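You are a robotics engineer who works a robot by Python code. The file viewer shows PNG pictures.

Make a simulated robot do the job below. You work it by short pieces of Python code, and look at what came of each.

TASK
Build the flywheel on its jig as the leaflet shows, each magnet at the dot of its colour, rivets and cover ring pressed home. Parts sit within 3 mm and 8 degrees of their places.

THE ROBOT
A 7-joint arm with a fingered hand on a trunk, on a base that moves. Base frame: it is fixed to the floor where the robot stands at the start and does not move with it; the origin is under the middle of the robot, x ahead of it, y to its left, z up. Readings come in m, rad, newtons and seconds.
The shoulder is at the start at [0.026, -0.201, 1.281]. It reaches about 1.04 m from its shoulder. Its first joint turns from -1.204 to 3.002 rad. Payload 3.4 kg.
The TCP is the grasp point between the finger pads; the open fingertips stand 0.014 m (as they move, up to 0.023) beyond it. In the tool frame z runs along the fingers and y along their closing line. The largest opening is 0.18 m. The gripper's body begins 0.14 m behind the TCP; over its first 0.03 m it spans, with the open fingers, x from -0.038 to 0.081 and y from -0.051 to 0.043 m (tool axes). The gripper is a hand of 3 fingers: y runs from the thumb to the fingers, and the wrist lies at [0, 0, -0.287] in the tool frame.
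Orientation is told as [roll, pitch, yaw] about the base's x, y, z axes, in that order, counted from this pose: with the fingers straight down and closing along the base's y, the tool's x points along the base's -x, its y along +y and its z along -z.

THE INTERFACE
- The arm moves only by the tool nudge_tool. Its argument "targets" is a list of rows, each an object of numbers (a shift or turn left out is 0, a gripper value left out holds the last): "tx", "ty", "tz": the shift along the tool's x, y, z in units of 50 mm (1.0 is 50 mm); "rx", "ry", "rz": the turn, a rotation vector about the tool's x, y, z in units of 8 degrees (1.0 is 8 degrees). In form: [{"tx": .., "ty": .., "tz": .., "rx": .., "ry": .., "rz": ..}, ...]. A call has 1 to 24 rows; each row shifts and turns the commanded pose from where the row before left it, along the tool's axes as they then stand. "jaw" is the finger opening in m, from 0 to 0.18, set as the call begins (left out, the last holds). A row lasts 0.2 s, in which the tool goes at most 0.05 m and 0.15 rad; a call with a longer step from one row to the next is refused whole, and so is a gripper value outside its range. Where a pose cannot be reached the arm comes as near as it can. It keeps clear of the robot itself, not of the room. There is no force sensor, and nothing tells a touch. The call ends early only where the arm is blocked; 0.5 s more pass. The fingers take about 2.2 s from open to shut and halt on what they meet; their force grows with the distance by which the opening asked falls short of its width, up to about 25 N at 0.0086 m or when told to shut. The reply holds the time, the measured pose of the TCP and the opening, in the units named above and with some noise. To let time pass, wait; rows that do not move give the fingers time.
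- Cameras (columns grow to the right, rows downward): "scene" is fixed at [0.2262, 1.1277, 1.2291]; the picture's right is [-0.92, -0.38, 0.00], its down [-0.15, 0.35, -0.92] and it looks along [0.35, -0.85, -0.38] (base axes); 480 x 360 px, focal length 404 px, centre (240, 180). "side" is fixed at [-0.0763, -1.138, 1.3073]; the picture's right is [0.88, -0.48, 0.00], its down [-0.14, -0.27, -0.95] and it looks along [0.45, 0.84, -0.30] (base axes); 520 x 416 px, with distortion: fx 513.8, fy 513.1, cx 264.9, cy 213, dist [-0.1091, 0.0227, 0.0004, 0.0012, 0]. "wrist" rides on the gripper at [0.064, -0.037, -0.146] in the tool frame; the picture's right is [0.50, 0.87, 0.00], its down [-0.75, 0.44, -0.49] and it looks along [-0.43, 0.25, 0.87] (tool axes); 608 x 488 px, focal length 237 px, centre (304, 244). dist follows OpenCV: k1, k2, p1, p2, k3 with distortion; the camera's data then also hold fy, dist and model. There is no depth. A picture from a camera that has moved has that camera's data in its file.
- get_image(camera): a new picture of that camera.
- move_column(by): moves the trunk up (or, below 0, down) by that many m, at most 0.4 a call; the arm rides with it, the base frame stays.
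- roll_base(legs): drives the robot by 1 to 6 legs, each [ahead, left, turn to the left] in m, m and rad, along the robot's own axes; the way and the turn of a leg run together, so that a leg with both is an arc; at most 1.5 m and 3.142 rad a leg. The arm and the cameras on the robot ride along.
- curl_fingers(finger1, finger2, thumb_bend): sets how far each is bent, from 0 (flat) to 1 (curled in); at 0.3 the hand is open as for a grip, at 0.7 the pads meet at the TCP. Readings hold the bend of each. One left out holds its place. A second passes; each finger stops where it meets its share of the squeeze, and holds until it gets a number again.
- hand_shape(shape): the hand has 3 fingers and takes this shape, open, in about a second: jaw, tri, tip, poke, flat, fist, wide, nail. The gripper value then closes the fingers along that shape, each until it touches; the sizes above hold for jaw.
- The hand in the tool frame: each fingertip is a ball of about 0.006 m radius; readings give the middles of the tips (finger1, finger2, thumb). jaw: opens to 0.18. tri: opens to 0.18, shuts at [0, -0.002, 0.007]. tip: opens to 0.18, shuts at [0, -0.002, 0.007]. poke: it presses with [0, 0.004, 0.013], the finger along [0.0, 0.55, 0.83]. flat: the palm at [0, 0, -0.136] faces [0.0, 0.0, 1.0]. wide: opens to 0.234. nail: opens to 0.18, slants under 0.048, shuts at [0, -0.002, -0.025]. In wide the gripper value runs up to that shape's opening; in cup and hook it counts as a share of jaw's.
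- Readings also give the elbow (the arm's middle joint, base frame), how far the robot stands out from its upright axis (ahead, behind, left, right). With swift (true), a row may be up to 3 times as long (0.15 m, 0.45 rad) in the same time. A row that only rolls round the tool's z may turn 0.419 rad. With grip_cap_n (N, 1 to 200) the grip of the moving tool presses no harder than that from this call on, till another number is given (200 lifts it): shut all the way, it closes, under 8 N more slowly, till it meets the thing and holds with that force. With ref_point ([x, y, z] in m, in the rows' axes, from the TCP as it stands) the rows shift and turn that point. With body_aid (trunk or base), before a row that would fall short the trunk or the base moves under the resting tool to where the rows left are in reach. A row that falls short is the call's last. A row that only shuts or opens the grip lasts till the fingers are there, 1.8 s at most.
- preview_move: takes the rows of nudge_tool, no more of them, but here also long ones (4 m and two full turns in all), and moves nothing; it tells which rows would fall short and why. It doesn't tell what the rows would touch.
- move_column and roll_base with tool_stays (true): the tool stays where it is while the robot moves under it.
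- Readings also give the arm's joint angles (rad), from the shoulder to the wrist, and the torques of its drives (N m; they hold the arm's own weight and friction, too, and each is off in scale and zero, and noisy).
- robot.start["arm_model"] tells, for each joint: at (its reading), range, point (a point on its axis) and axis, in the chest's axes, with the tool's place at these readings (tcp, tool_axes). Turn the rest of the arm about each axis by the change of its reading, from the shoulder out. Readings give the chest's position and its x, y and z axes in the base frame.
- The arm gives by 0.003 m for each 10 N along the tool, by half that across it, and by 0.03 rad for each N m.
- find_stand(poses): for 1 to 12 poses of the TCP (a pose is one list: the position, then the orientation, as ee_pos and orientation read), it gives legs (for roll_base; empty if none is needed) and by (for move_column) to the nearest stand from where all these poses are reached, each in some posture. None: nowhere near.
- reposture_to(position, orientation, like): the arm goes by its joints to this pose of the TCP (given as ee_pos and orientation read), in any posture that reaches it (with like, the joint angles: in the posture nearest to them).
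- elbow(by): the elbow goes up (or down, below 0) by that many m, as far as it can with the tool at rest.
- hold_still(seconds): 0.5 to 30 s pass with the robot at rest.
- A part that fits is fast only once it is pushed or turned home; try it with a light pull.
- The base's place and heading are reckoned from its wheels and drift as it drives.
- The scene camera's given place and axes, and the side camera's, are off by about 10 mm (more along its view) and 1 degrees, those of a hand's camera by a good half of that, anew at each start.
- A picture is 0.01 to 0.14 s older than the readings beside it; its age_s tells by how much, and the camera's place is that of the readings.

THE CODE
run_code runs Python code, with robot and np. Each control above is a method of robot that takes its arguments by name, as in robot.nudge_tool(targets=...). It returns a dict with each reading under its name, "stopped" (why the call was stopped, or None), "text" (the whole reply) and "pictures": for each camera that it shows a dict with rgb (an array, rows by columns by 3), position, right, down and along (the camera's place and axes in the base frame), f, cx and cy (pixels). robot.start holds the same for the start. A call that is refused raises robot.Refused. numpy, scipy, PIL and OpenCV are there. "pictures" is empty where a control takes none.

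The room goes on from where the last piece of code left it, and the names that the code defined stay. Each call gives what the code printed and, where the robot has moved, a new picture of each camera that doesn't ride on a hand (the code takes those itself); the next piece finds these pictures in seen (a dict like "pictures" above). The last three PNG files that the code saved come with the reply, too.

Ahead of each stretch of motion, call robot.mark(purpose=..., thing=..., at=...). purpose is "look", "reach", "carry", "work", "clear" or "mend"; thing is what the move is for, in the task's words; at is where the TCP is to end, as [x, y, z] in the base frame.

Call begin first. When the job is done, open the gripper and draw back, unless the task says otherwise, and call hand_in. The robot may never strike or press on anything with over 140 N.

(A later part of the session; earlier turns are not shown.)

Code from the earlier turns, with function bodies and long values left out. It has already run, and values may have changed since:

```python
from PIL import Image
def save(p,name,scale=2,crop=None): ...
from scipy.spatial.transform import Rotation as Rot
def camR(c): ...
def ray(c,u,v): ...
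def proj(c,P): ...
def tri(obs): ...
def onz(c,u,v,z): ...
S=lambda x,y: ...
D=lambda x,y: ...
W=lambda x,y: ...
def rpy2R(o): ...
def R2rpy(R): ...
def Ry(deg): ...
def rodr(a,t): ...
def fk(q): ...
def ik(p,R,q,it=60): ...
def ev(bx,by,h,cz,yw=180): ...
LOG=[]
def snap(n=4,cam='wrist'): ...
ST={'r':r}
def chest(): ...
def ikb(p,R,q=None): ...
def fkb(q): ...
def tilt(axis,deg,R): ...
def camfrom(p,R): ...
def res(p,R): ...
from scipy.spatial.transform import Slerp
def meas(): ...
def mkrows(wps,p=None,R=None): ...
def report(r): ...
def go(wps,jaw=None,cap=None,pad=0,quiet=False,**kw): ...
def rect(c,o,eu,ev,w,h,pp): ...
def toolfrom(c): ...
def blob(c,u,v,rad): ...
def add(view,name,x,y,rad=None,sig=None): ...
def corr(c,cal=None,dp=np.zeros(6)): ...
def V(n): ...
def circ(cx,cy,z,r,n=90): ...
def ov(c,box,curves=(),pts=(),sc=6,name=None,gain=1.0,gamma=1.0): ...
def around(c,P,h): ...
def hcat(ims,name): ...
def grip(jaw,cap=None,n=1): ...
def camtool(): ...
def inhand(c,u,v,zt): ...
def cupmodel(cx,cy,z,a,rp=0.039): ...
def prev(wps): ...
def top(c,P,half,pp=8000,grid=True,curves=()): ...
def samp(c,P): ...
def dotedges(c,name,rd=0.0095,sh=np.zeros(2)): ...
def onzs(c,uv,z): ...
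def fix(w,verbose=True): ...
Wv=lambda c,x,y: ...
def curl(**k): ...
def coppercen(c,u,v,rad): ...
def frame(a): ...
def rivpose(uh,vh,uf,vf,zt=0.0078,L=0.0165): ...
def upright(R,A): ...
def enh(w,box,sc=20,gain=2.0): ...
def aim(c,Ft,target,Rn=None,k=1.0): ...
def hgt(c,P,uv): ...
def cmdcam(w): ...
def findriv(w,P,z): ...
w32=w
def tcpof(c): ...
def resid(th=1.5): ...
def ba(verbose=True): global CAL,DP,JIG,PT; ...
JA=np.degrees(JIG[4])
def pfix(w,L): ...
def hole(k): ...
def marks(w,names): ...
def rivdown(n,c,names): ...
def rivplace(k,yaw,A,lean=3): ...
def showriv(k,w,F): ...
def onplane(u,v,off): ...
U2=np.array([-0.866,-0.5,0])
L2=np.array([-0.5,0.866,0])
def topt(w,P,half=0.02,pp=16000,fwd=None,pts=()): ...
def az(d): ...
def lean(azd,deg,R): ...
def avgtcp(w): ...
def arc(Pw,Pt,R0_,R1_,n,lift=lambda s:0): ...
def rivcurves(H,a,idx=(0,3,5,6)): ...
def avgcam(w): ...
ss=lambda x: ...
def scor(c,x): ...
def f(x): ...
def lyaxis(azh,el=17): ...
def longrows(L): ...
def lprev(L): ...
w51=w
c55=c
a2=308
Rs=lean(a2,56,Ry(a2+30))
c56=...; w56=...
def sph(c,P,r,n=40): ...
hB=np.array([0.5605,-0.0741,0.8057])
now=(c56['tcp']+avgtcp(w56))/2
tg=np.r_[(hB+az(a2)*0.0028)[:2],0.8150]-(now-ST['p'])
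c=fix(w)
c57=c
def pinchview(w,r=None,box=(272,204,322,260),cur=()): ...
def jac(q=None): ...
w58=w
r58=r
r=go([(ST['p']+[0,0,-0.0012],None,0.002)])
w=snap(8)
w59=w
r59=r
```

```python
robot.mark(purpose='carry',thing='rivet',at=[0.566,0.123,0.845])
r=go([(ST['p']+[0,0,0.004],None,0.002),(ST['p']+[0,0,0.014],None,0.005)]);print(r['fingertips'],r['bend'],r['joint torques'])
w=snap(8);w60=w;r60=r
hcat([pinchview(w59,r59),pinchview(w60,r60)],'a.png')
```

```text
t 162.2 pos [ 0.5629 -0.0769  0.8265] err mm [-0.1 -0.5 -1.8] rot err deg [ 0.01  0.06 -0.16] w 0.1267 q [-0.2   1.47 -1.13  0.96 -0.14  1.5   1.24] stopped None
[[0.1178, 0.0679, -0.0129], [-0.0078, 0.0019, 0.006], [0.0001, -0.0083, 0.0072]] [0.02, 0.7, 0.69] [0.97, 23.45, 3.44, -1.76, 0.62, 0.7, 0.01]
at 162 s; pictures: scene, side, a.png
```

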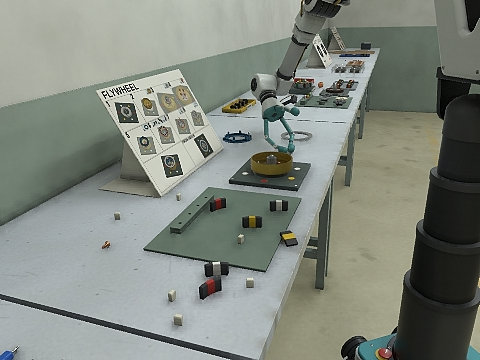

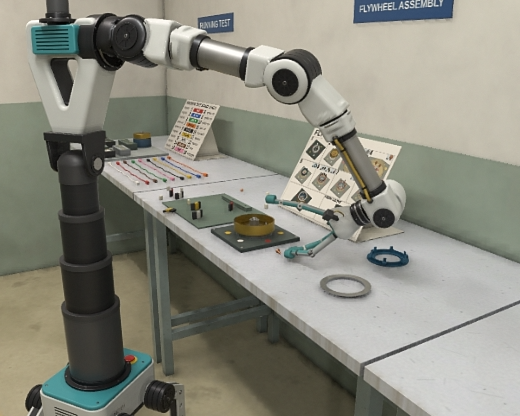

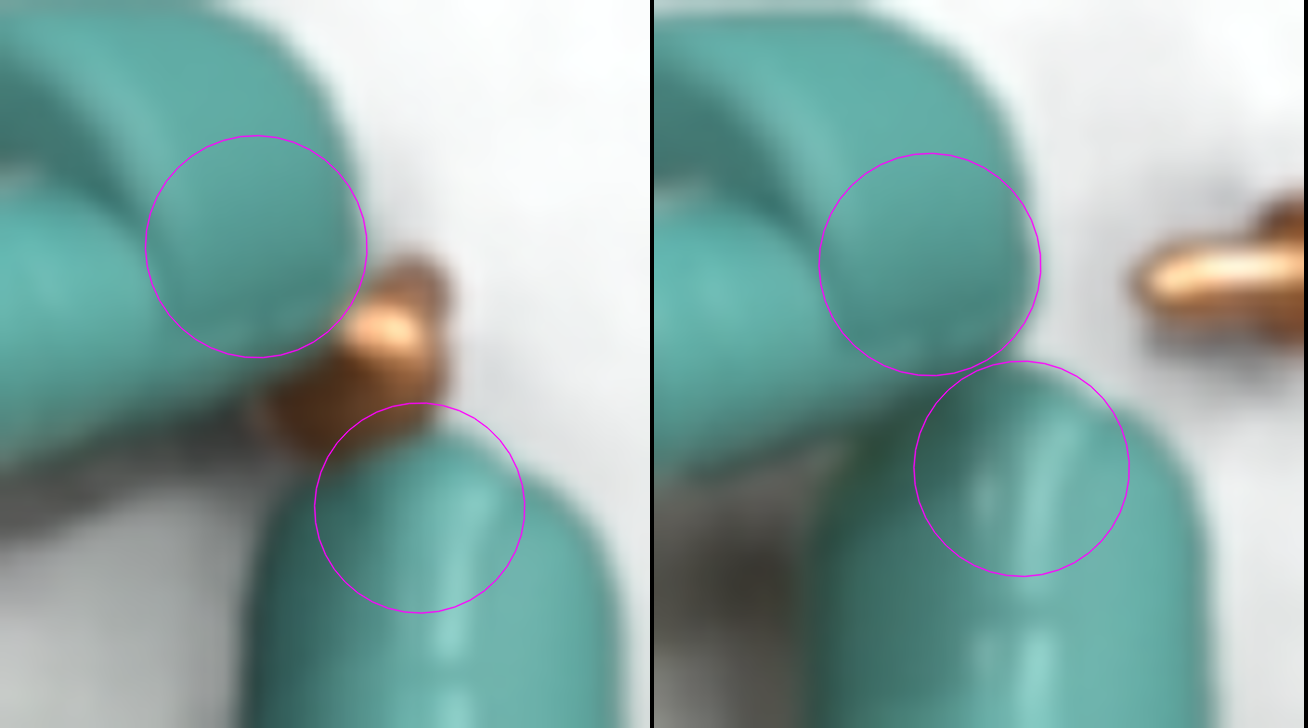

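```python
ims=[]
for nm in ['w20','w32','w34','w36','w39','w40','w41','w42']:
    w=globals()[nm];c=corr(w)
    for h in ['h1','h2','h3','h4']:
        uv=proj(c,PT[h])[0];d=np.linalg.norm(PT[h]-c['position'])
        if 20<uv[0]<590 and 20<uv[1]<470 and d<0.26:
            v=(PT[h]-c['position'])/d
            print(nm,h,uv.round(),round(d,3),'off vertical',round(np.degrees(np.arccos(-v[2]))))
            ims.append(top(c,PT[h],0.018,pp=7000,grid=False))
print(len(ims))
ims=ims[:18]
while len(ims)%6: ims.append(np.zeros_like(ims[0]))
Image.fromarray(np.vstack([np.hstack(ims[i:i+6]) for i in range(0,len(ims),6)])).save('a.png')
hcat([enh(w60,(300,205,345,245),sc=16,gain=1.1),enh(w51,(280,212,320,245),sc=18,gain=1.2)],'b.png')
```

```text
w20 h1 [246. 288.] 0.236 off vertical 42
w20 h2 [281. 312.] 0.252 off vertical 46
w32 h3 [230.  75.] 0.175 off vertical 15
w32 h4 [189. 135.] 0.185 off vertical 24
w34 h3 [ 68. 211.] 0.257 off vertical 49
w36 h2 [208. 298.] 0.238 off vertical 47
w36 h3 [212. 258.] 0.208 off vertical 39
w36 h4 [216. 209.] 0.186 off vertical 29
w39 h1 [189. 349.] 0.258 off vertical 57
w39 h2 [190. 314.] 0.222 off vertical 51
w39 h3 [192. 272.] 0.192 off vertical 43
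w39 h4 [194. 217.] 0.167 off vertical 33
w40 h1 [189. 349.] 0.258 off vertical 57
w40 h2 [190. 314.] 0.223 off vertical 51
w40 h3 [192. 272.] 0.192 off vertical 43
w40 h4 [194. 217.] 0.167 off vertical 33
w41 h2 [195. 281.] 0.253 off vertical 45
w41 h3 [197. 242.] 0.226 off vertical 37
w41 h4 [200. 194.] 0.206 off vertical 29
w42 h2 [243. 307.] 0.231 off vertical 47
w42 h3 [234. 267.] 0.203 off vertical 39
w42 h4 [222. 217.] 0.183 off vertical 30
22
at 162 s; pictures: a.png, b.png
```

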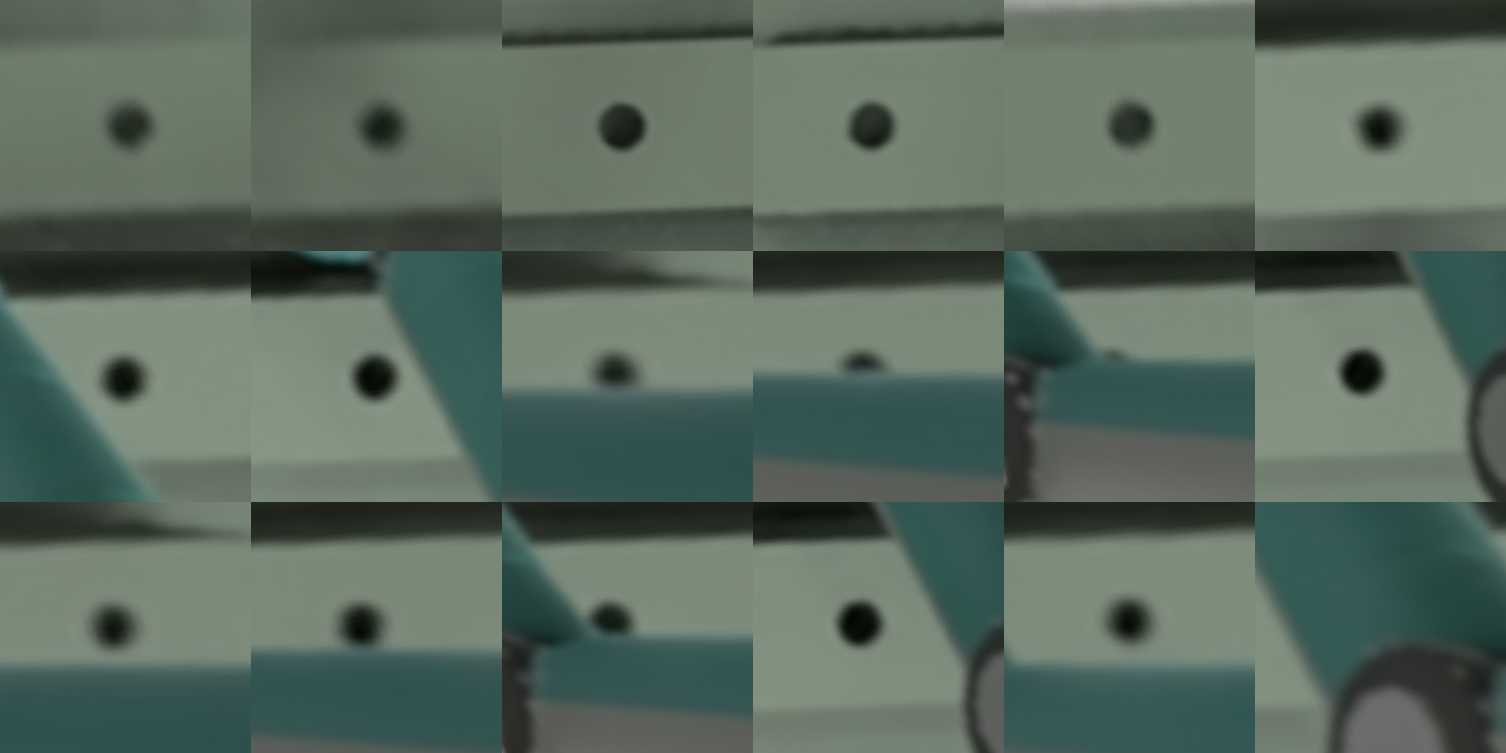

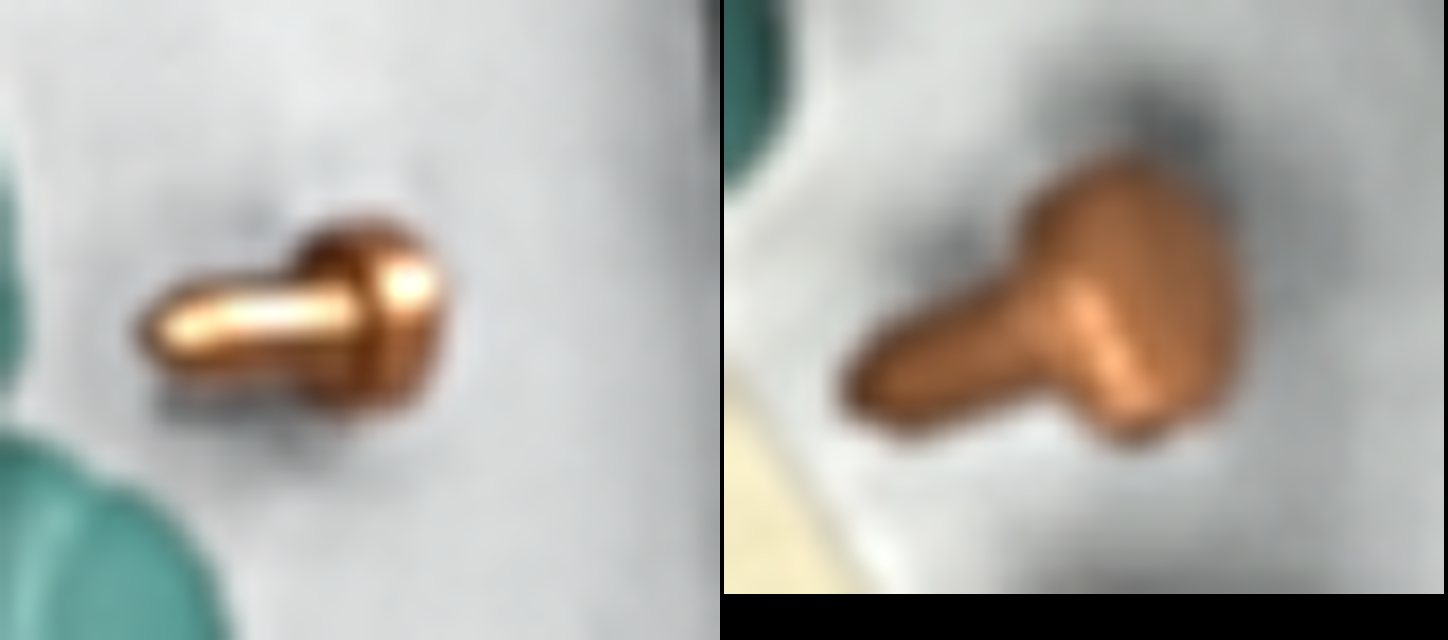

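```python
ims=[]
for nm,h in [('w32','h3'),('w32','h4'),('w39','h4'),('w36','h4')]:
    w=globals()[nm];c=corr(w);P=PT[h].copy()
    uv=proj(c,P)[0];u,v=blob(c,uv[0],uv[1],7);P=onz(c,u,v,P[2])
    cc=dict(c,rgb=np.clip((c['rgb'].astype(np.float32)),0,255)*3.2)
    cc['rgb']=np.clip(cc['rgb'],0,255)
    d=(P-c['position']);d/=-d[2]
    ims.append(np.vstack([top(cc,P,0.006,pp=32000,grid=False),top(cc,P,0.006,pp=32000,grid=False,curves=[circ(*(P-np.r_[d[:2]*k,0]),0.00325,30) for k in (0,0.006,0.012)])]))
hcat(ims,'a.png')
print(w32['sd'])
```

```text
5.671076774597168
at 162 s; pictures: a.png
```

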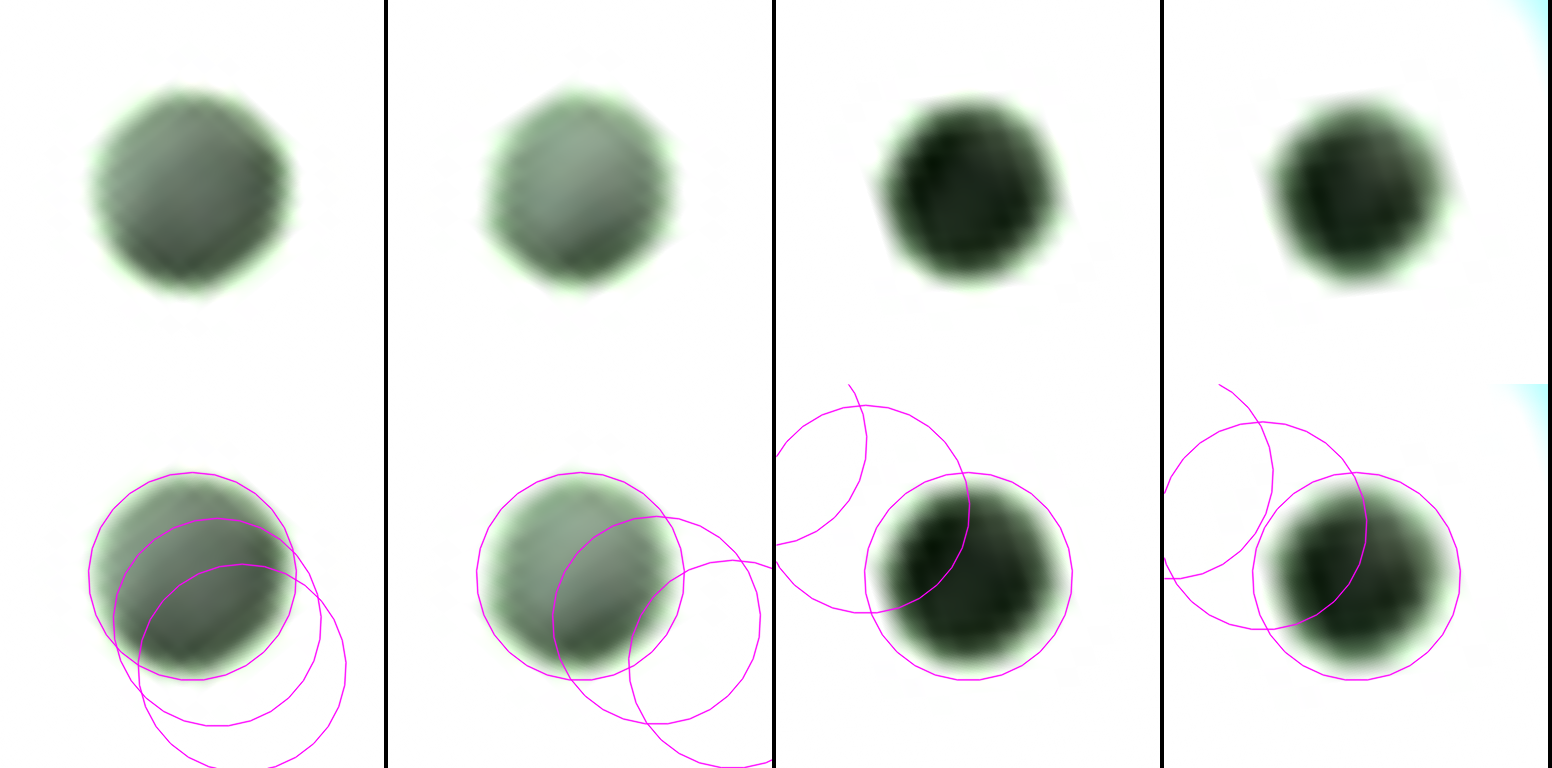

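```python
last=None
for l in LOG:
    if 'fingertips' not in l or l['clock']<30: continue
    t=np.array(l['fingertips']);R=rpy2R(*l['orientation']) if rpy2R.__code__.co_argcount==3 else rpy2R(l['orientation'])
    sl_=np.degrees(np.arccos(-R[2,2]))
    print('%.1f'%l['clock'],np.round(l['ee_pos'],4),'slant %2.0f'%sl_,'r',(np.linalg.norm(t[:,:2],axis=1)*1000).round(1),'sep %.1f'%(np.linalg.norm(t[1]-t[2])*1000),'z',(t[:,2]*1000).round(1),l['bend'])
```

```text
.8 z [7.5 6.6 8.1] [0.61, 0.61, 0.61]
40.6 [0.5563 0.1253 0.8969] slant  0 r [28.1 26.6 26.3] sep 45.8 z [7.5 6.6 8.1] [0.61, 0.61, 0.61]
42.0 [0.5562 0.1252 0.8968] slant  0 r [24.3 89.2 24.9] sep 103.6 z [7.1 4.6 7.9] [0.62, 0.33, 0.62]
44.0 [0.5557 0.332  0.8527] slant  0 r [ 24.3 118.5  24.9] sep 133.0 z [ 7.1 -2.1  7.9] [0.62, 0.15, 0.62]
45.1 [0.5557 0.332  0.8525] slant  0 r [ 24.3 135.8  24.9] sep 151.2 z [  7.1 -14.    7.9] [0.62, 0.02, 0.62]
46.3 [0.5577 0.3312 0.8279] slant  0 r [ 24.3 135.5  24.9] sep 151.0 z [  7.1 -12.9   7.9] [0.62, 0.02, 0.62]
47.6 [0.5578 0.3311 0.8283] slant  0 r [ 13.1 135.5   9.8] sep 142.5 z [  9.2 -12.9   7.7] [0.67, 0.02, 0.69]
48.9 [0.5578 0.3093 0.8731] slant  0 r [ 13.2 135.5   8.2] sep 141.0 z [  9.2 -12.9   7.3] [0.66, 0.02, 0.69]
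51.3 [0.546  0.0945 0.8653] slant  9 r [ 13.2 135.5   8.2] sep 141.0 z [  9.2 -12.9   7.3] [0.66, 0.02, 0.69]
52.6 [0.5475 0.0951 0.8553] slant  9 r [ 13.2 135.5   8.2] sep 141.0 z [  9.2 -12.9   7.3] [0.66, 0.02, 0.69]
53.4 [0.5471 0.0941 0.8516] slant  9 r [ 14.4 135.5   7.1] sep 140.2 z [  9.4 -12.9   5.5] [0.66, 0.02, 0.69]
54.2 [0.547  0.0948 0.8557] slant  9 r [ 14.4 135.5   7.1] sep 140.2 z [  9.4 -12.9   5.5] [0.66, 0.02, 0.69]
54.9 [0.5476 0.0952 0.8561] slant 11 r [ 14.4 135.5   7.1] sep 140.2 z [  9.4 -12.9   5.5] [0.66, 0.02, 0.69]
56.3 [0.5457 0.0942 0.8511] slant 11 r [ 14.4 135.5   7.1] sep 140.2 z [  9.4 -12.9   5.5] [0.66, 0.02, 0.69]
57.0 [0.5462 0.0936 0.8483] slant 11 r [ 14.4 135.5   7.1] sep 140.2 z [  9.4 -12.9   5.5] [0.66, 0.02, 0.69]
57.9 [0.5462 0.0934 0.8483] slant 11 r [ 20.  135.5  19. ] sep 147.5 z [  8.2 -12.9   7.3] [0.64, 0.02, 0.64]
62.0 [0.5481 0.4673 0.8436] slant  0 r [ 20.  135.5  20.5] sep 147.9 z [  8.2 -12.9   7. ] [0.64, 0.02, 0.64]
62.9 [0.5481 0.4706 0.827 ] slant  0 r [ 20.  135.5  20.5] sep 147.9 z [  8.2 -12.9   7. ] [0.64, 0.02, 0.64]
63.5 [0.5495 0.4691 0.8276] slant  0 r [ 20.  135.5  20.5] sep 147.9 z [  8.2 -12.9   7. ] [0.64, 0.02, 0.64]
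64.8 [0.5495 0.469  0.8277] slant  0 r [ 11.6 135.5  10.3] sep 142.2 z [  7.7 -12.9   7.4] [0.68, 0.02, 0.67]
66.0 [0.5519 0.4183 0.8898] slant  0 r [ 11.2 135.5  10.3] sep 142.2 z [  8.3 -12.9   7.4] [0.68, 0.02, 0.67]
68.6 [0.5709 0.0996 0.857 ] slant  9 r [ 10.9 135.5  10.3] sep 142.2 z [  6.3 -12.9   7.4] [0.68, 0.02, 0.68]
69.6 [0.5699 0.0994 0.8961] slant  9 r [ 10.9 135.5  10.3] sep 142.2 z [  6.3 -12.9   7.4] [0.68, 0.02, 0.68]
72.5 [0.4692 0.4834 0.848 ] slant  0 r [21.  20.5 20.6] sep 35.1 z [7.4 6.3 6.4] [0.64, 0.64, 0.63]
73.5 [0.4669 0.4832 0.8269] slant  0 r [21.  20.5 20.6] sep 35.1 z [7.4 6.3 6.4] [0.64, 0.64, 0.63]
75.0 [0.4669 0.483  0.8268] slant  0 r [ 8.2 11.8 11.1] sep 19.8 z [6.1 7.4 6.6] [0.7, 0.68, 0.67]
76.4 [0.4737 0.4732 0.8657] slant  0 r [ 8.2 11.8 11.1] sep 19.8 z [6.1 7.4 6.6] [0.7, 0.68, 0.67]
81.1 [0.5736 0.0944 0.8549] slant  8 r [ 7.1 10.3 11.9] sep 19.2 z [7.8 6.5 6.9] [0.7, 0.68, 0.67]
82.5 [0.5755 0.093  0.8494] slant  8 r [ 6.6 11.6 11.3] sep 19.4 z [5.2 7.3 5.8] [0.7, 0.68, 0.67]
83.5 [0.5732 0.0954 0.8467] slant  3 r [ 6.6 11.6 11.3] sep 19.4 z [7.1 7.3 7.3] [0.7, 0.68, 0.67]
84.9 [0.573  0.0959 0.8471] slant  3 r [ 9.9 13.7 14.3] sep 23.9 z [6.  7.2 6.8] [0.68, 0.66, 0.66]
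86.3 [0.5745 0.1082 0.895 ] slant  3 r [15.7 15.4 15.9] sep 27.6 z [7.7 7.1 7. ] [0.66, 0.66, 0.65]
89.6 [0.7059 0.4906 0.84  ] slant  0 r [21.4 19.7 20.6] sep 35.3 z [7.  6.5 7.2] [0.64, 0.64, 0.63]
90.4 [0.7086 0.4936 0.821 ] slant  0 r [21.4 19.7 20.6] sep 35.3 z [7.  6.5 7.2] [0.64, 0.64, 0.63]
91.0 [0.7073 0.494  0.82  ] slant  0 r [21.4 19.7 20.6] sep 35.3 z [7.  6.5 7.2] [0.64, 0.64, 0.63]
92.4 [0.7073 0.4939 0.82  ] slant  0 r [10.3  8.1  9.9] sep 15.5 z [6.9 6.4 6.3] [0.69, 0.69, 0.68]
93.8 [0.7035 0.4819 0.8643] slant  0 r [10.3  9.5  9.9] sep 17.1 z [6.9 7.3 6.3] [0.69, 0.69, 0.68]
95.4 [0.7115 0.4872 0.8174] slant  0 r [8.6 9.6 9.9] sep 16.6 z [7.3 7.4 6.3] [0.69, 0.69, 0.68]
95.8 [0.7117 0.4862 0.8171] slant  0 r [8.6 9.6 9.9] sep 16.6 z [7.3 7.4 6.3] [0.69, 0.69, 0.68]
97.1 [0.7121 0.486  0.8168] slant  0 r [ 3.6 16.4  5.9] sep 20.4 z [5.4 7.4 4.5] [0.71, 0.65, 0.69]
98.2 [0.7121 0.486  0.8168] slant  0 r [ 8.2 19.  11.1] sep 25.9 z [6.9 7.  7.4] [0.69, 0.64, 0.68]
99.9 [0.7227 0.4899 0.8558] slant  0 r [ 8.2 19.  11.1] sep 25.9 z [6.9 7.  7.4] [0.69, 0.64, 0.68]
101.0 [0.7001 0.4759 0.8343] slant  0 r [21.1 21.3 22. ] sep 38.1 z [6.5 7.1 6.2] [0.63, 0.63, 0.64]
102.5 [0.712  0.4682 0.8144] slant  0 r [19.  20.  18.9] sep 33.4 z [7.  6.6 6.9] [0.64, 0.64, 0.65]
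102.8 [0.7121 0.4685 0.8143] slant  0 r [19.  19.4 18.9] sep 33.3 z [7.  7.3 6.9] [0.64, 0.64, 0.65]
104.2 [0.7114 0.4692 0.8148] slant  0 r [19.  15.2 10.9] sep 22.7 z [7.  7.6 5.6] [0.64, 0.66, 0.67]
105.3 [0.7124 0.4686 0.8193] slant  0 r [19.  14.2 12.4] sep 23.1 z [7.  8.1 7.5] [0.64, 0.66, 0.67]
106.2 [0.7124 0.4691 0.8198] slant  0 r [19.  17.6 16.5] sep 29.7 z [7.  7.4 7. ] [0.64, 0.65, 0.65]
107.0 [0.712  0.4677 0.8155] slant  0 r [19.  17.6 16.5] sep 29.7 z [7.  7.4 7. ] [0.64, 0.65, 0.65]
108.3 [0.7121 0.4675 0.8154] slant  0 r [19.  12.2  9.2] sep 19.7 z [7.  6.4 7.4] [0.64, 0.68, 0.68]
109.2 [0.7126 0.4682 0.8205] slant  0 r [19.  12.2 10.6] sep 19.0 z [7.  7.1 6.8] [0.64, 0.68, 0.67]
110.9 [0.75   0.5748 0.8242] slant  0 r [19.  12.2 10.6] sep 19.0 z [7.  7.1 6.8] [0.64, 0.68, 0.67]
112.1 [0.7469 0.5753 0.8154] slant  0 r [19.  12.2 10.6] sep 19.0 z [7.  7.1 6.8] [0.64, 0.67, 0.67]
113.5 [0.7477 0.5747 0.8165] slant  0 r [19.  15.1 16.3] sep 27.5 z [7.  7.7 7. ] [0.64, 0.66, 0.65]
116.3 [0.7442 0.5679 0.8229] slant 56 r [19.  17.  17.6] sep 29.4 z [7.  7.  6.7] [0.64, 0.65, 0.65]
117.6 [0.744  0.568  0.8229] slant 56 r [55.5 17.  17.6] sep 29.4 z [10.8  7.   6.7] [0.48, 0.65, 0.65]
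119.0 [0.744  0.568  0.8229] slant 56 r [100.2  14.1  15.8] sep 25.8 z [1.5 6.8 6.3] [0.27, 0.66, 0.65]
120.0 [0.7436 0.5667 0.8173] slant 56 r [118.3  15.9  15.5] sep 27.1 z [-4.6  6.5  7.3] [0.15, 0.66, 0.66]
120.8 [0.7447 0.568  0.8164] slant 56 r [128.1  14.1  15. ] sep 26.3 z [-9.3  6.9  6.3] [0.08, 0.66, 0.65]
122.2 [0.7448 0.5681 0.8161] slant 56 r [136.2  10.9  12. ] sep 19.8 z [-12.6   7.1   6.5] [0.02, 0.68, 0.67]
123.3 [0.7447 0.5698 0.8244] slant 56 r [136.2  11.9  14.3] sep 21.1 z [-12.6   6.7   7.5] [0.02, 0.68, 0.66]
124.7 [0.7447 0.5699 0.8243] slant 56 r [136.2  11.8  14.3] sep 20.2 z [-12.6   7.6   7.5] [0.02, 0.68, 0.67]
135.1 [0.5769 0.1343 0.8557] slant 14 r [136.2   7.9  11.6] sep 17.1 z [-12.6   6.5   7.1] [0.02, 0.69, 0.68]
139.1 [0.4097 0.1684 0.8394] slant  0 r [23.4 21.9 22.1] sep 37.8 z [7.6 6.8 6.9] [0.62, 0.63, 0.63]
140.2 [0.4121 0.1684 0.8147] slant  0 r [23.4 21.9 22.1] sep 37.8 z [7.6 6.8 6.9] [0.63, 0.63, 0.63]
141.9 [0.4122 0.1687 0.8147] slant  0 r [ 7.5 10.1  8.4] sep 15.7 z [6.9 6.8 6.7] [0.69, 0.68, 0.69]
143.5 [0.433  0.1493 0.8205] slant  0 r [ 7.5 10.1  8.4] sep 15.7 z [6.9 6.8 6.7] [0.69, 0.69, 0.69]
147.0 [ 0.5623 -0.0732  0.8151] slant  0 r [ 7.5 10.   8.4] sep 16.1 z [6.9 7.2 6.7] [0.69, 0.69, 0.69]
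148.9 [ 0.5595 -0.0727  0.8161] slant  0 r [17.2 17.4 16.9] sep 29.8 z [8.6 7.3 7.4] [0.65, 0.65, 0.65]
150.5 [ 0.5606 -0.0738  0.8487] slant  0 r [17.2 17.4 16.9] sep 29.8 z [8.6 7.3 7.4] [0.65, 0.65, 0.65]
151.8 [ 0.5606 -0.0739  0.8485] slant  0 r [52.7 17.4 18.7] sep 31.3 z [10.7  7.3  7.2] [0.49, 0.65, 0.64]
156.9 [ 0.5622 -0.0779  0.8254] slant 56 r [135.1  17.4  18.7] sep 31.3 z [-13.9   7.3   7.2] [0.02, 0.65, 0.64]
157.7 [ 0.5623 -0.0778  0.8262] slant 56 r [135.1  15.8  12.9] sep 25.0 z [-13.9   7.4   6.2] [0.02, 0.66, 0.67]
159.3 [ 0.5623 -0.0779  0.8169] slant 56 r [136.   13.5  12.9] sep 23.0 z [-12.9   7.6   6.2] [0.02, 0.66, 0.67]
160.5 [ 0.5626 -0.0782  0.8165] slant 56 r [136.   12.4   9.8] sep 19.5 z [-12.9   7.7   8.3] [0.02, 0.67, 0.69]
161.0 [ 0.5628 -0.0779  0.8161] slant 56 r [136.   11.7   9.6] sep 18.9 z [-12.9   8.6   7.9] [0.02, 0.67, 0.69]
162.2 [ 0.5629 -0.0769  0.8265] slant 56 r [136.    8.    8.3] sep 13.0 z [-12.9   6.    7.2] [0.02, 0.7, 0.69]
at 162 s; pictures: none, as the robot has not moved
```

```python
c60=fix(w60);print(avgtcp(w60))
hB=onz(c60,300+388/16,205+312/16,0.8064);fB=onz(c60,300+150/16,205+330/16,0.8027)
print(hB,fB,np.linalg.norm(hB-fB),np.degrees(np.arctan2(*(hB-fB)[[1,0]])))
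aB=np.degrees(np.arctan2(*(hB-fB)[[1,0]]))
hcat([ov(c60,(300,205,345,245),rivcurves(hB,lyaxis(a,19)),sc=11) for a in (aB-8,aB,aB+8)],'a.png')
def sq(z,h=0.095):
    e1,e2=az(JA),az(JA+90);C=np.r_[JIG[:2],z];return np.array([C+h*(a*e1+b*e2) for a,b in [(1,1),(1,-1),(-1,-1),(-1,1),(1,1)]])
def dense(C,n=30): return np.vstack([np.linspace(C[i],C[i+1],n) for i in range(len(C)-1)])
hcat([ov(c55,(60,90,250,360),[dense(sq(0.8124)),dense(sq(0.800))],sc=3),ov(c60,(330,120,420,340),[dense(sq(0.8124)),dense(sq(0.800))],sc=4)],'b.png')
hcat([top(c55,[0.61,0.02,0.8124],0.03,pp=11000,curves=[sq(0.8124)]),top(c60,[0.52,0.02,0.8124],0.03,pp=11000,curves=[sq(0.8124)])],'c.png')
```

```text
fix {'dR0': 48, 'dYf': 29, 'dWf': 23, 'dWn': 48} dp [-0.7  0.4  1.5 -2.4  0.9  1. ] rd 0.0091 rms 0.40 tcp [ 0.563  -0.0757  0.8269]
[ 0.5634 -0.0764  0.8261]
[ 0.553  -0.0261  0.8064] [ 0.5536 -0.042   0.8027] 0.016299133286436236 91.87791500823386
at 162 s; pictures: a.png, b.png, c.png
```

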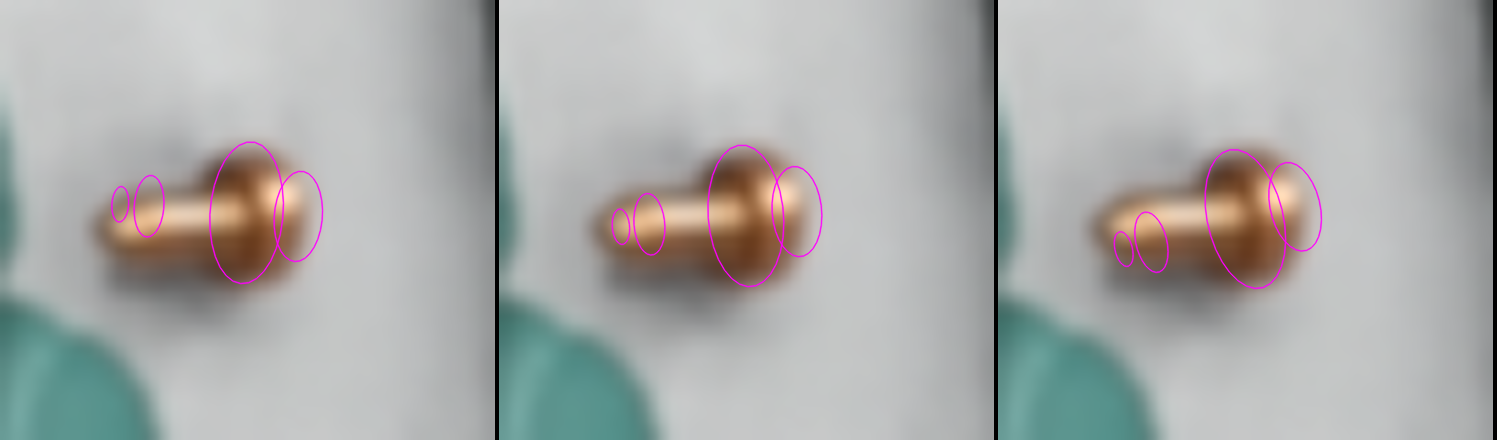

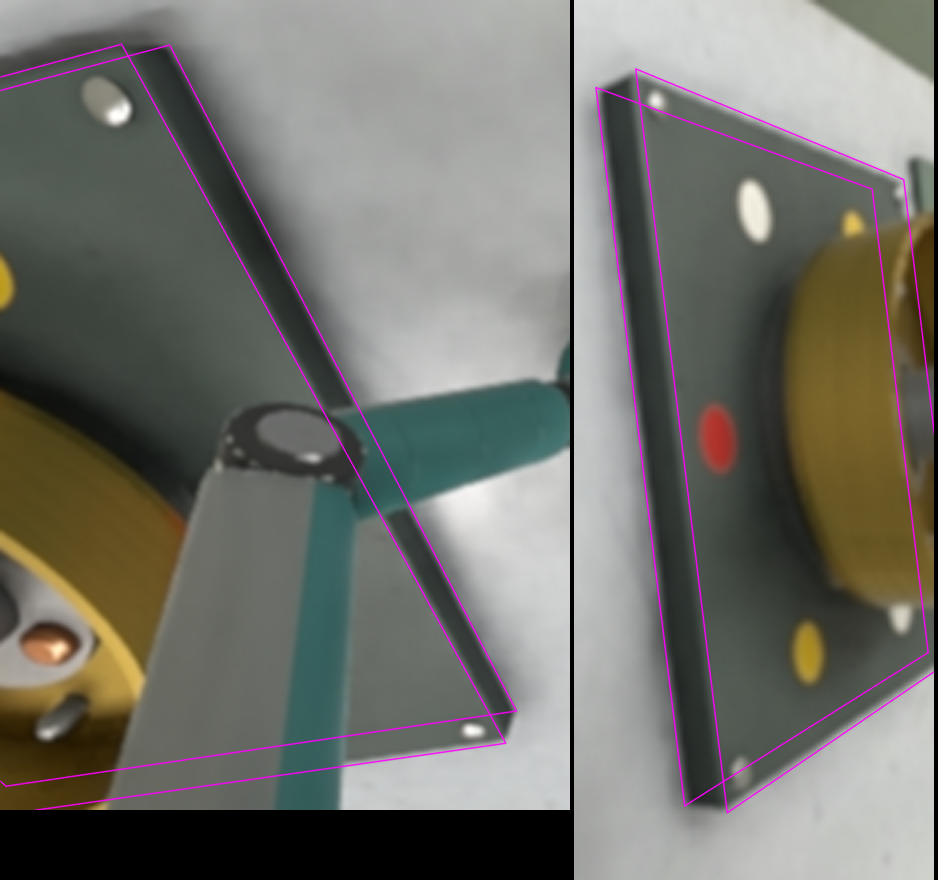

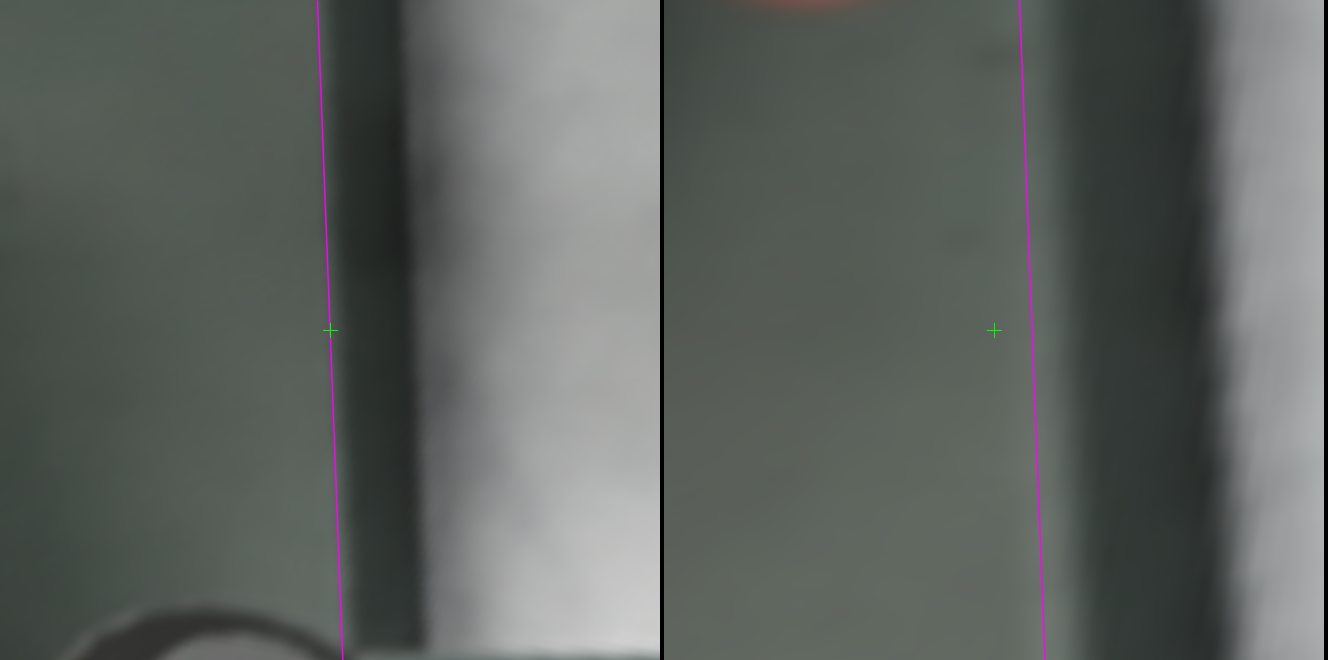

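```python
hB=np.array([0.553,-0.0275,0.8064]);Rv=Ry(-58)
robot.mark(purpose='mend',thing='rivet',at=[0.553,-0.0285,0.8147])
sl=Slerp([0,1],Rot.from_matrix([ST['R'],Rv]));p0=ST['p'].copy();p1=np.array([0.553,-0.029,0.834])
n=13;wps=[]
for i in range(1,n+1):
    s_=i/n;wps.append((p0+(p1-p0)*ss((s_-0.1)/0.9)+[0,0,0.022*np.sin(np.pi*s_)],sl(ss(0.15+0.85*s_)*1.0 if False else s_**1.2).as_matrix(),0.05))
for i,(p,R,_) in enumerate(wps):
    rr=max(0.022,0.136-0.045*0.2*(i+1));zz=np.interp(rr,[0.022,0.05,0.096,0.136],[0.007,0.013,0.005,-0.013]);t=p+R@(-U2*rr+[0,0,zz]);print(t.round(3),np.linalg.norm(t[:2]-JIG[:2]).round(3))
pv=prev(wps);print(len(mkrows(wps)[0]),pv)
if pv.startswith('every'):
    r=go(wps,jaw=0.03,cap=10,pad=1);print(r['fingertips'],r['bend'])
    w=snap(8);w61=w;c=fix(w);c61=c;print(avgtcp(w))
    hcat([top(c,hB,0.025,pp=14000),ov(c,around(c,hB,26),rivcurves(hB,lyaxis(92,19)),sc=13)],'a.png')
```

```text
[ 0.524 -0.021  0.941] 0.138
[ 0.525 -0.015  0.932] 0.132
[ 0.526 -0.009  0.923] 0.126
[ 0.528 -0.002  0.912] 0.119
[0.53  0.003 0.902] 0.113
[0.533 0.008 0.892] 0.108
[0.536 0.011 0.881] 0.104
[0.539 0.012 0.869] 0.102
[0.542 0.012 0.858] 0.102
[0.545 0.01  0.848] 0.104
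[0.548 0.005 0.84 ] 0.108
[ 0.551 -0.001  0.833] 0.115
[ 0.552 -0.007  0.827] 0.12
13 every row is in reach
fingertips at the last pose, as now bent (base frame): [[0.548, 0.106, 0.846], [0.558, -0.037, 0.828], [0.546, -0.035, 0.827]]
t 166.4 pos [ 0.5517 -0.031   0.8326] err mm [-1.3 -2.  -1.4] rot err deg [-0.29  0.02 -0.21] w 0.0291 q [-0.36  2.04 -1.08  2.26  0.33 -0.28  1.61] stopped None
[[0.0196, 0.0109, 0.0074], [-0.0177, 0.0102, 0.0086], [-0.0006, -0.0207, 0.0077]] [0.63, 0.64, 0.63]
fix {'dR0': 43, 'dWn': 48} dp [ 0.  -0.2  0.1 -0.1 -0.1  1. ] rd 0.0088 rms 0.28 tcp [ 0.5526 -0.0301  0.833 ]
[ 0.5521 -0.0305  0.8328]
at 166 s; pictures: scene, side, a.png
```

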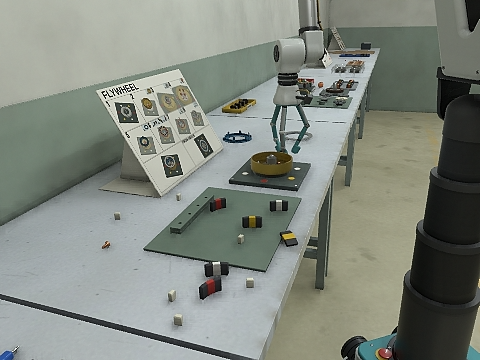

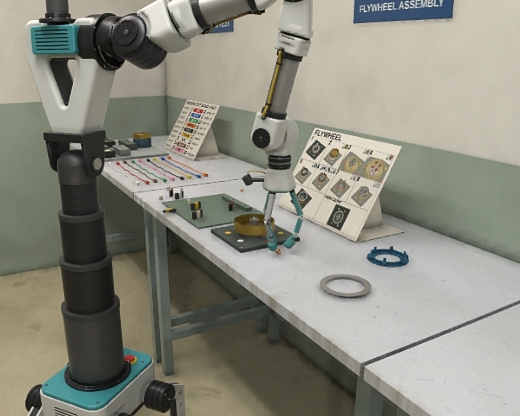

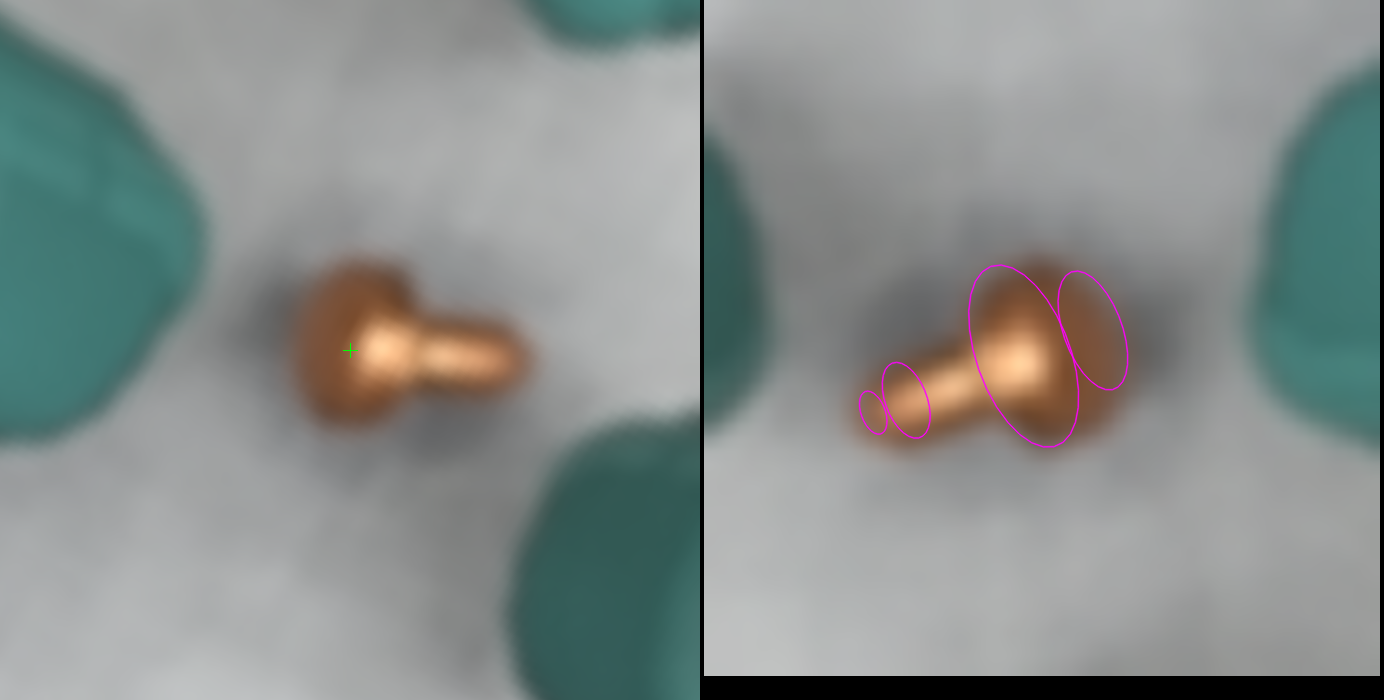

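```python
tg=np.array([0.5533,-0.0289,0.8152])-(c61['tcp']-ST['p'])
r=go([(tg+[0,0,0.004],None,0.008),(tg,None,0.004)],pad=1)
r=grip(0.0,cap=5)
w=snap(8);w62=w;r62=r;c=fix(w);c62=c
def handview(w,r=None,box=(276,204,332,262),cur=(),sc=12,gain=1.3):
    r=ST['r'] if r is None else r
    ct=dict(camtool(),rgb=w['rgb']);tp=np.array(r['fingertips'])
    return ov(ct,box,[sph(ct,t,0.0055) for t in tp if np.linalg.norm(t[:2])<0.04]+list(cur),sc=sc,gain=gain)
hcat([handview(w),enh(w,(276,204,332,262),sc=12,gain=1.3)],'a.png')
E=az(JA-90);ET=az(JA);EDGE=np.r_[JIG[:2],0.8124]+E*0.095
for off in (0.04,-0.04):
    Pv=EDGE+ET*off-E*0.011+[0,0,0.006]
    print(off,Pv,lprev([(tg+[0,0,0.02],Ry(-40)),(Pv+[0,-0.02,0.025],Ry(40)),(Pv+[0,0,0.007],Ry(122)),(Pv+[0,0,0.004],lean(272,32,Ry(122))),(Pv+[0,0,0.07],Ry(137)),(hole(0)+[0,0,0.013],Ry(137))]))
```

```text
t 167.4 pos [ 0.553  -0.0288  0.8159] err mm [-0.7 -1.  -0.3] rot err deg [-0.22  0.13 -0.21] w 0.0291 q [-0.4   1.99 -1.03  2.24  0.35 -0.3   1.59] stopped None
t 168.8 pos [ 0.5536 -0.0284  0.8157] err mm [-0.1 -0.6 -0.5] rot err deg [-0.19  0.09 -0.21] w 0.0045 q [-0.4   1.99 -1.03  2.24  0.35 -0.3   1.59] stopped None
tips [[0.0077, 0.0041, 0.0068], [-0.0073, 0.0032, 0.0066], [0.0011, -0.0088, 0.0069]] [0.69, 0.7, 0.69]
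fix {'dR0': 48, 'dYf': 29, 'dWn': 48} dp [-0.7  0.1  0.3 -0.2  2.3 -0.4] rd 0.0088 rms 0.16 tcp [ 0.5536 -0.0282  0.8153]
0.04 [0.5995 0.0306 0.8184] every row is in reach

-0.04 [0.5195 0.0275 0.8184] every row is in reach
at 169 s; pictures: scene, side, a.png
```

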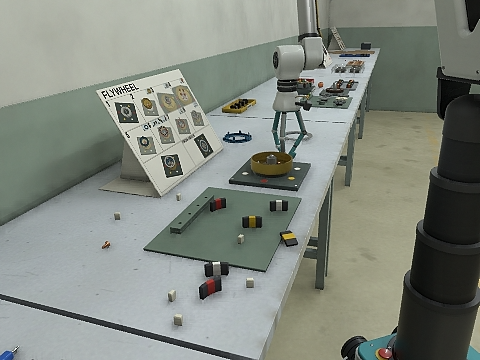

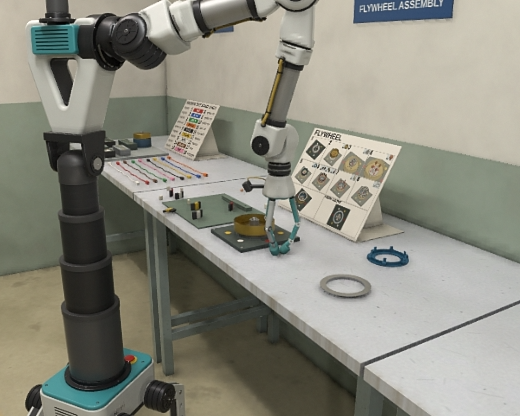

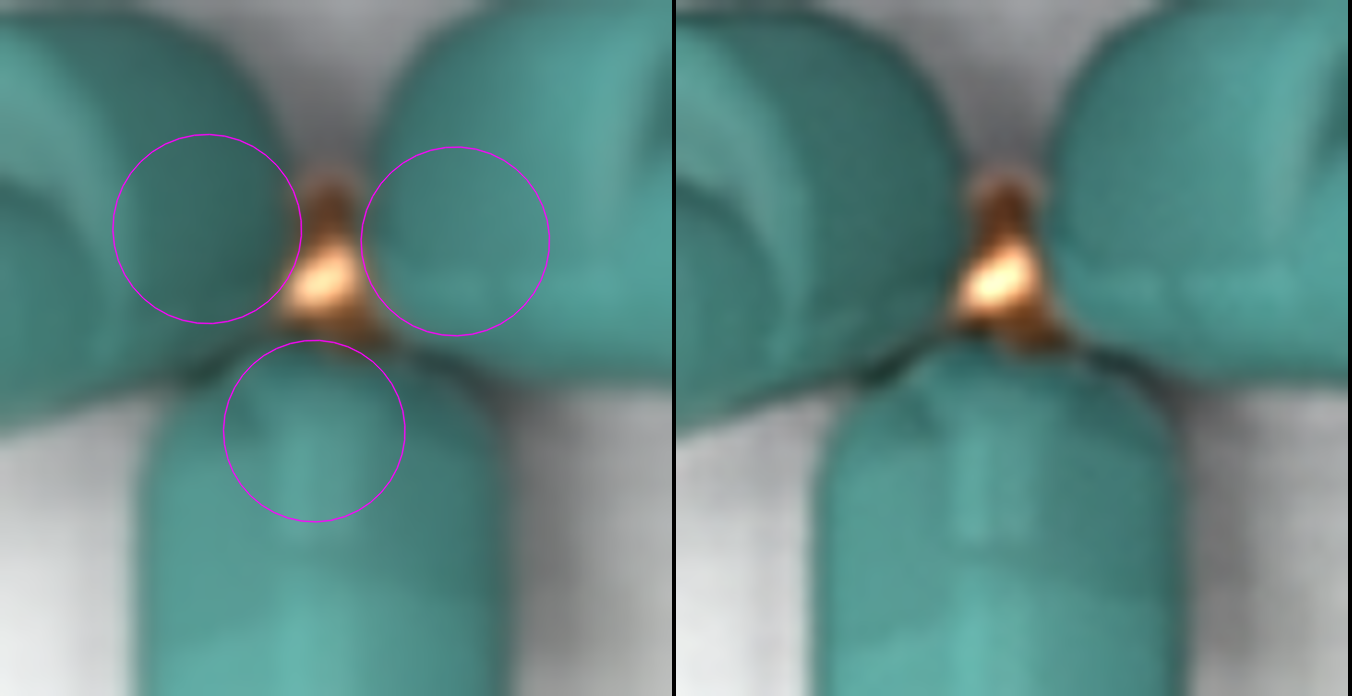

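```python
robot.mark(purpose='mend',thing='rivet',at=[0.5997,0.026,0.8262])
r=go([(ST['p']+[0,0,0.008],None,0.004)]);print(r['fingertips'],r['bend'])
w=snap(8);w63=w;r63=r
hcat([enh(w62,(276,204,332,262),sc=12,gain=1.3),enh(w63,(276,204,332,262),sc=12,gain=1.3)],'a.png')
```

```text
t 169.8 pos [ 0.5535 -0.0292  0.8249] err mm [-0.2 -1.4  0.7] rot err deg [-0.29  0.02 -0.21] w 0.0052 q [-0.38  2.01 -1.05  2.25  0.35 -0.3   1.59] stopped None
[[0.0072, 0.0054, 0.0068], [-0.0063, 0.0039, 0.0064], [0.0011, -0.0088, 0.0069]] [0.69, 0.7, 0.69]
at 170 s; pictures: scene, side, a.png
```

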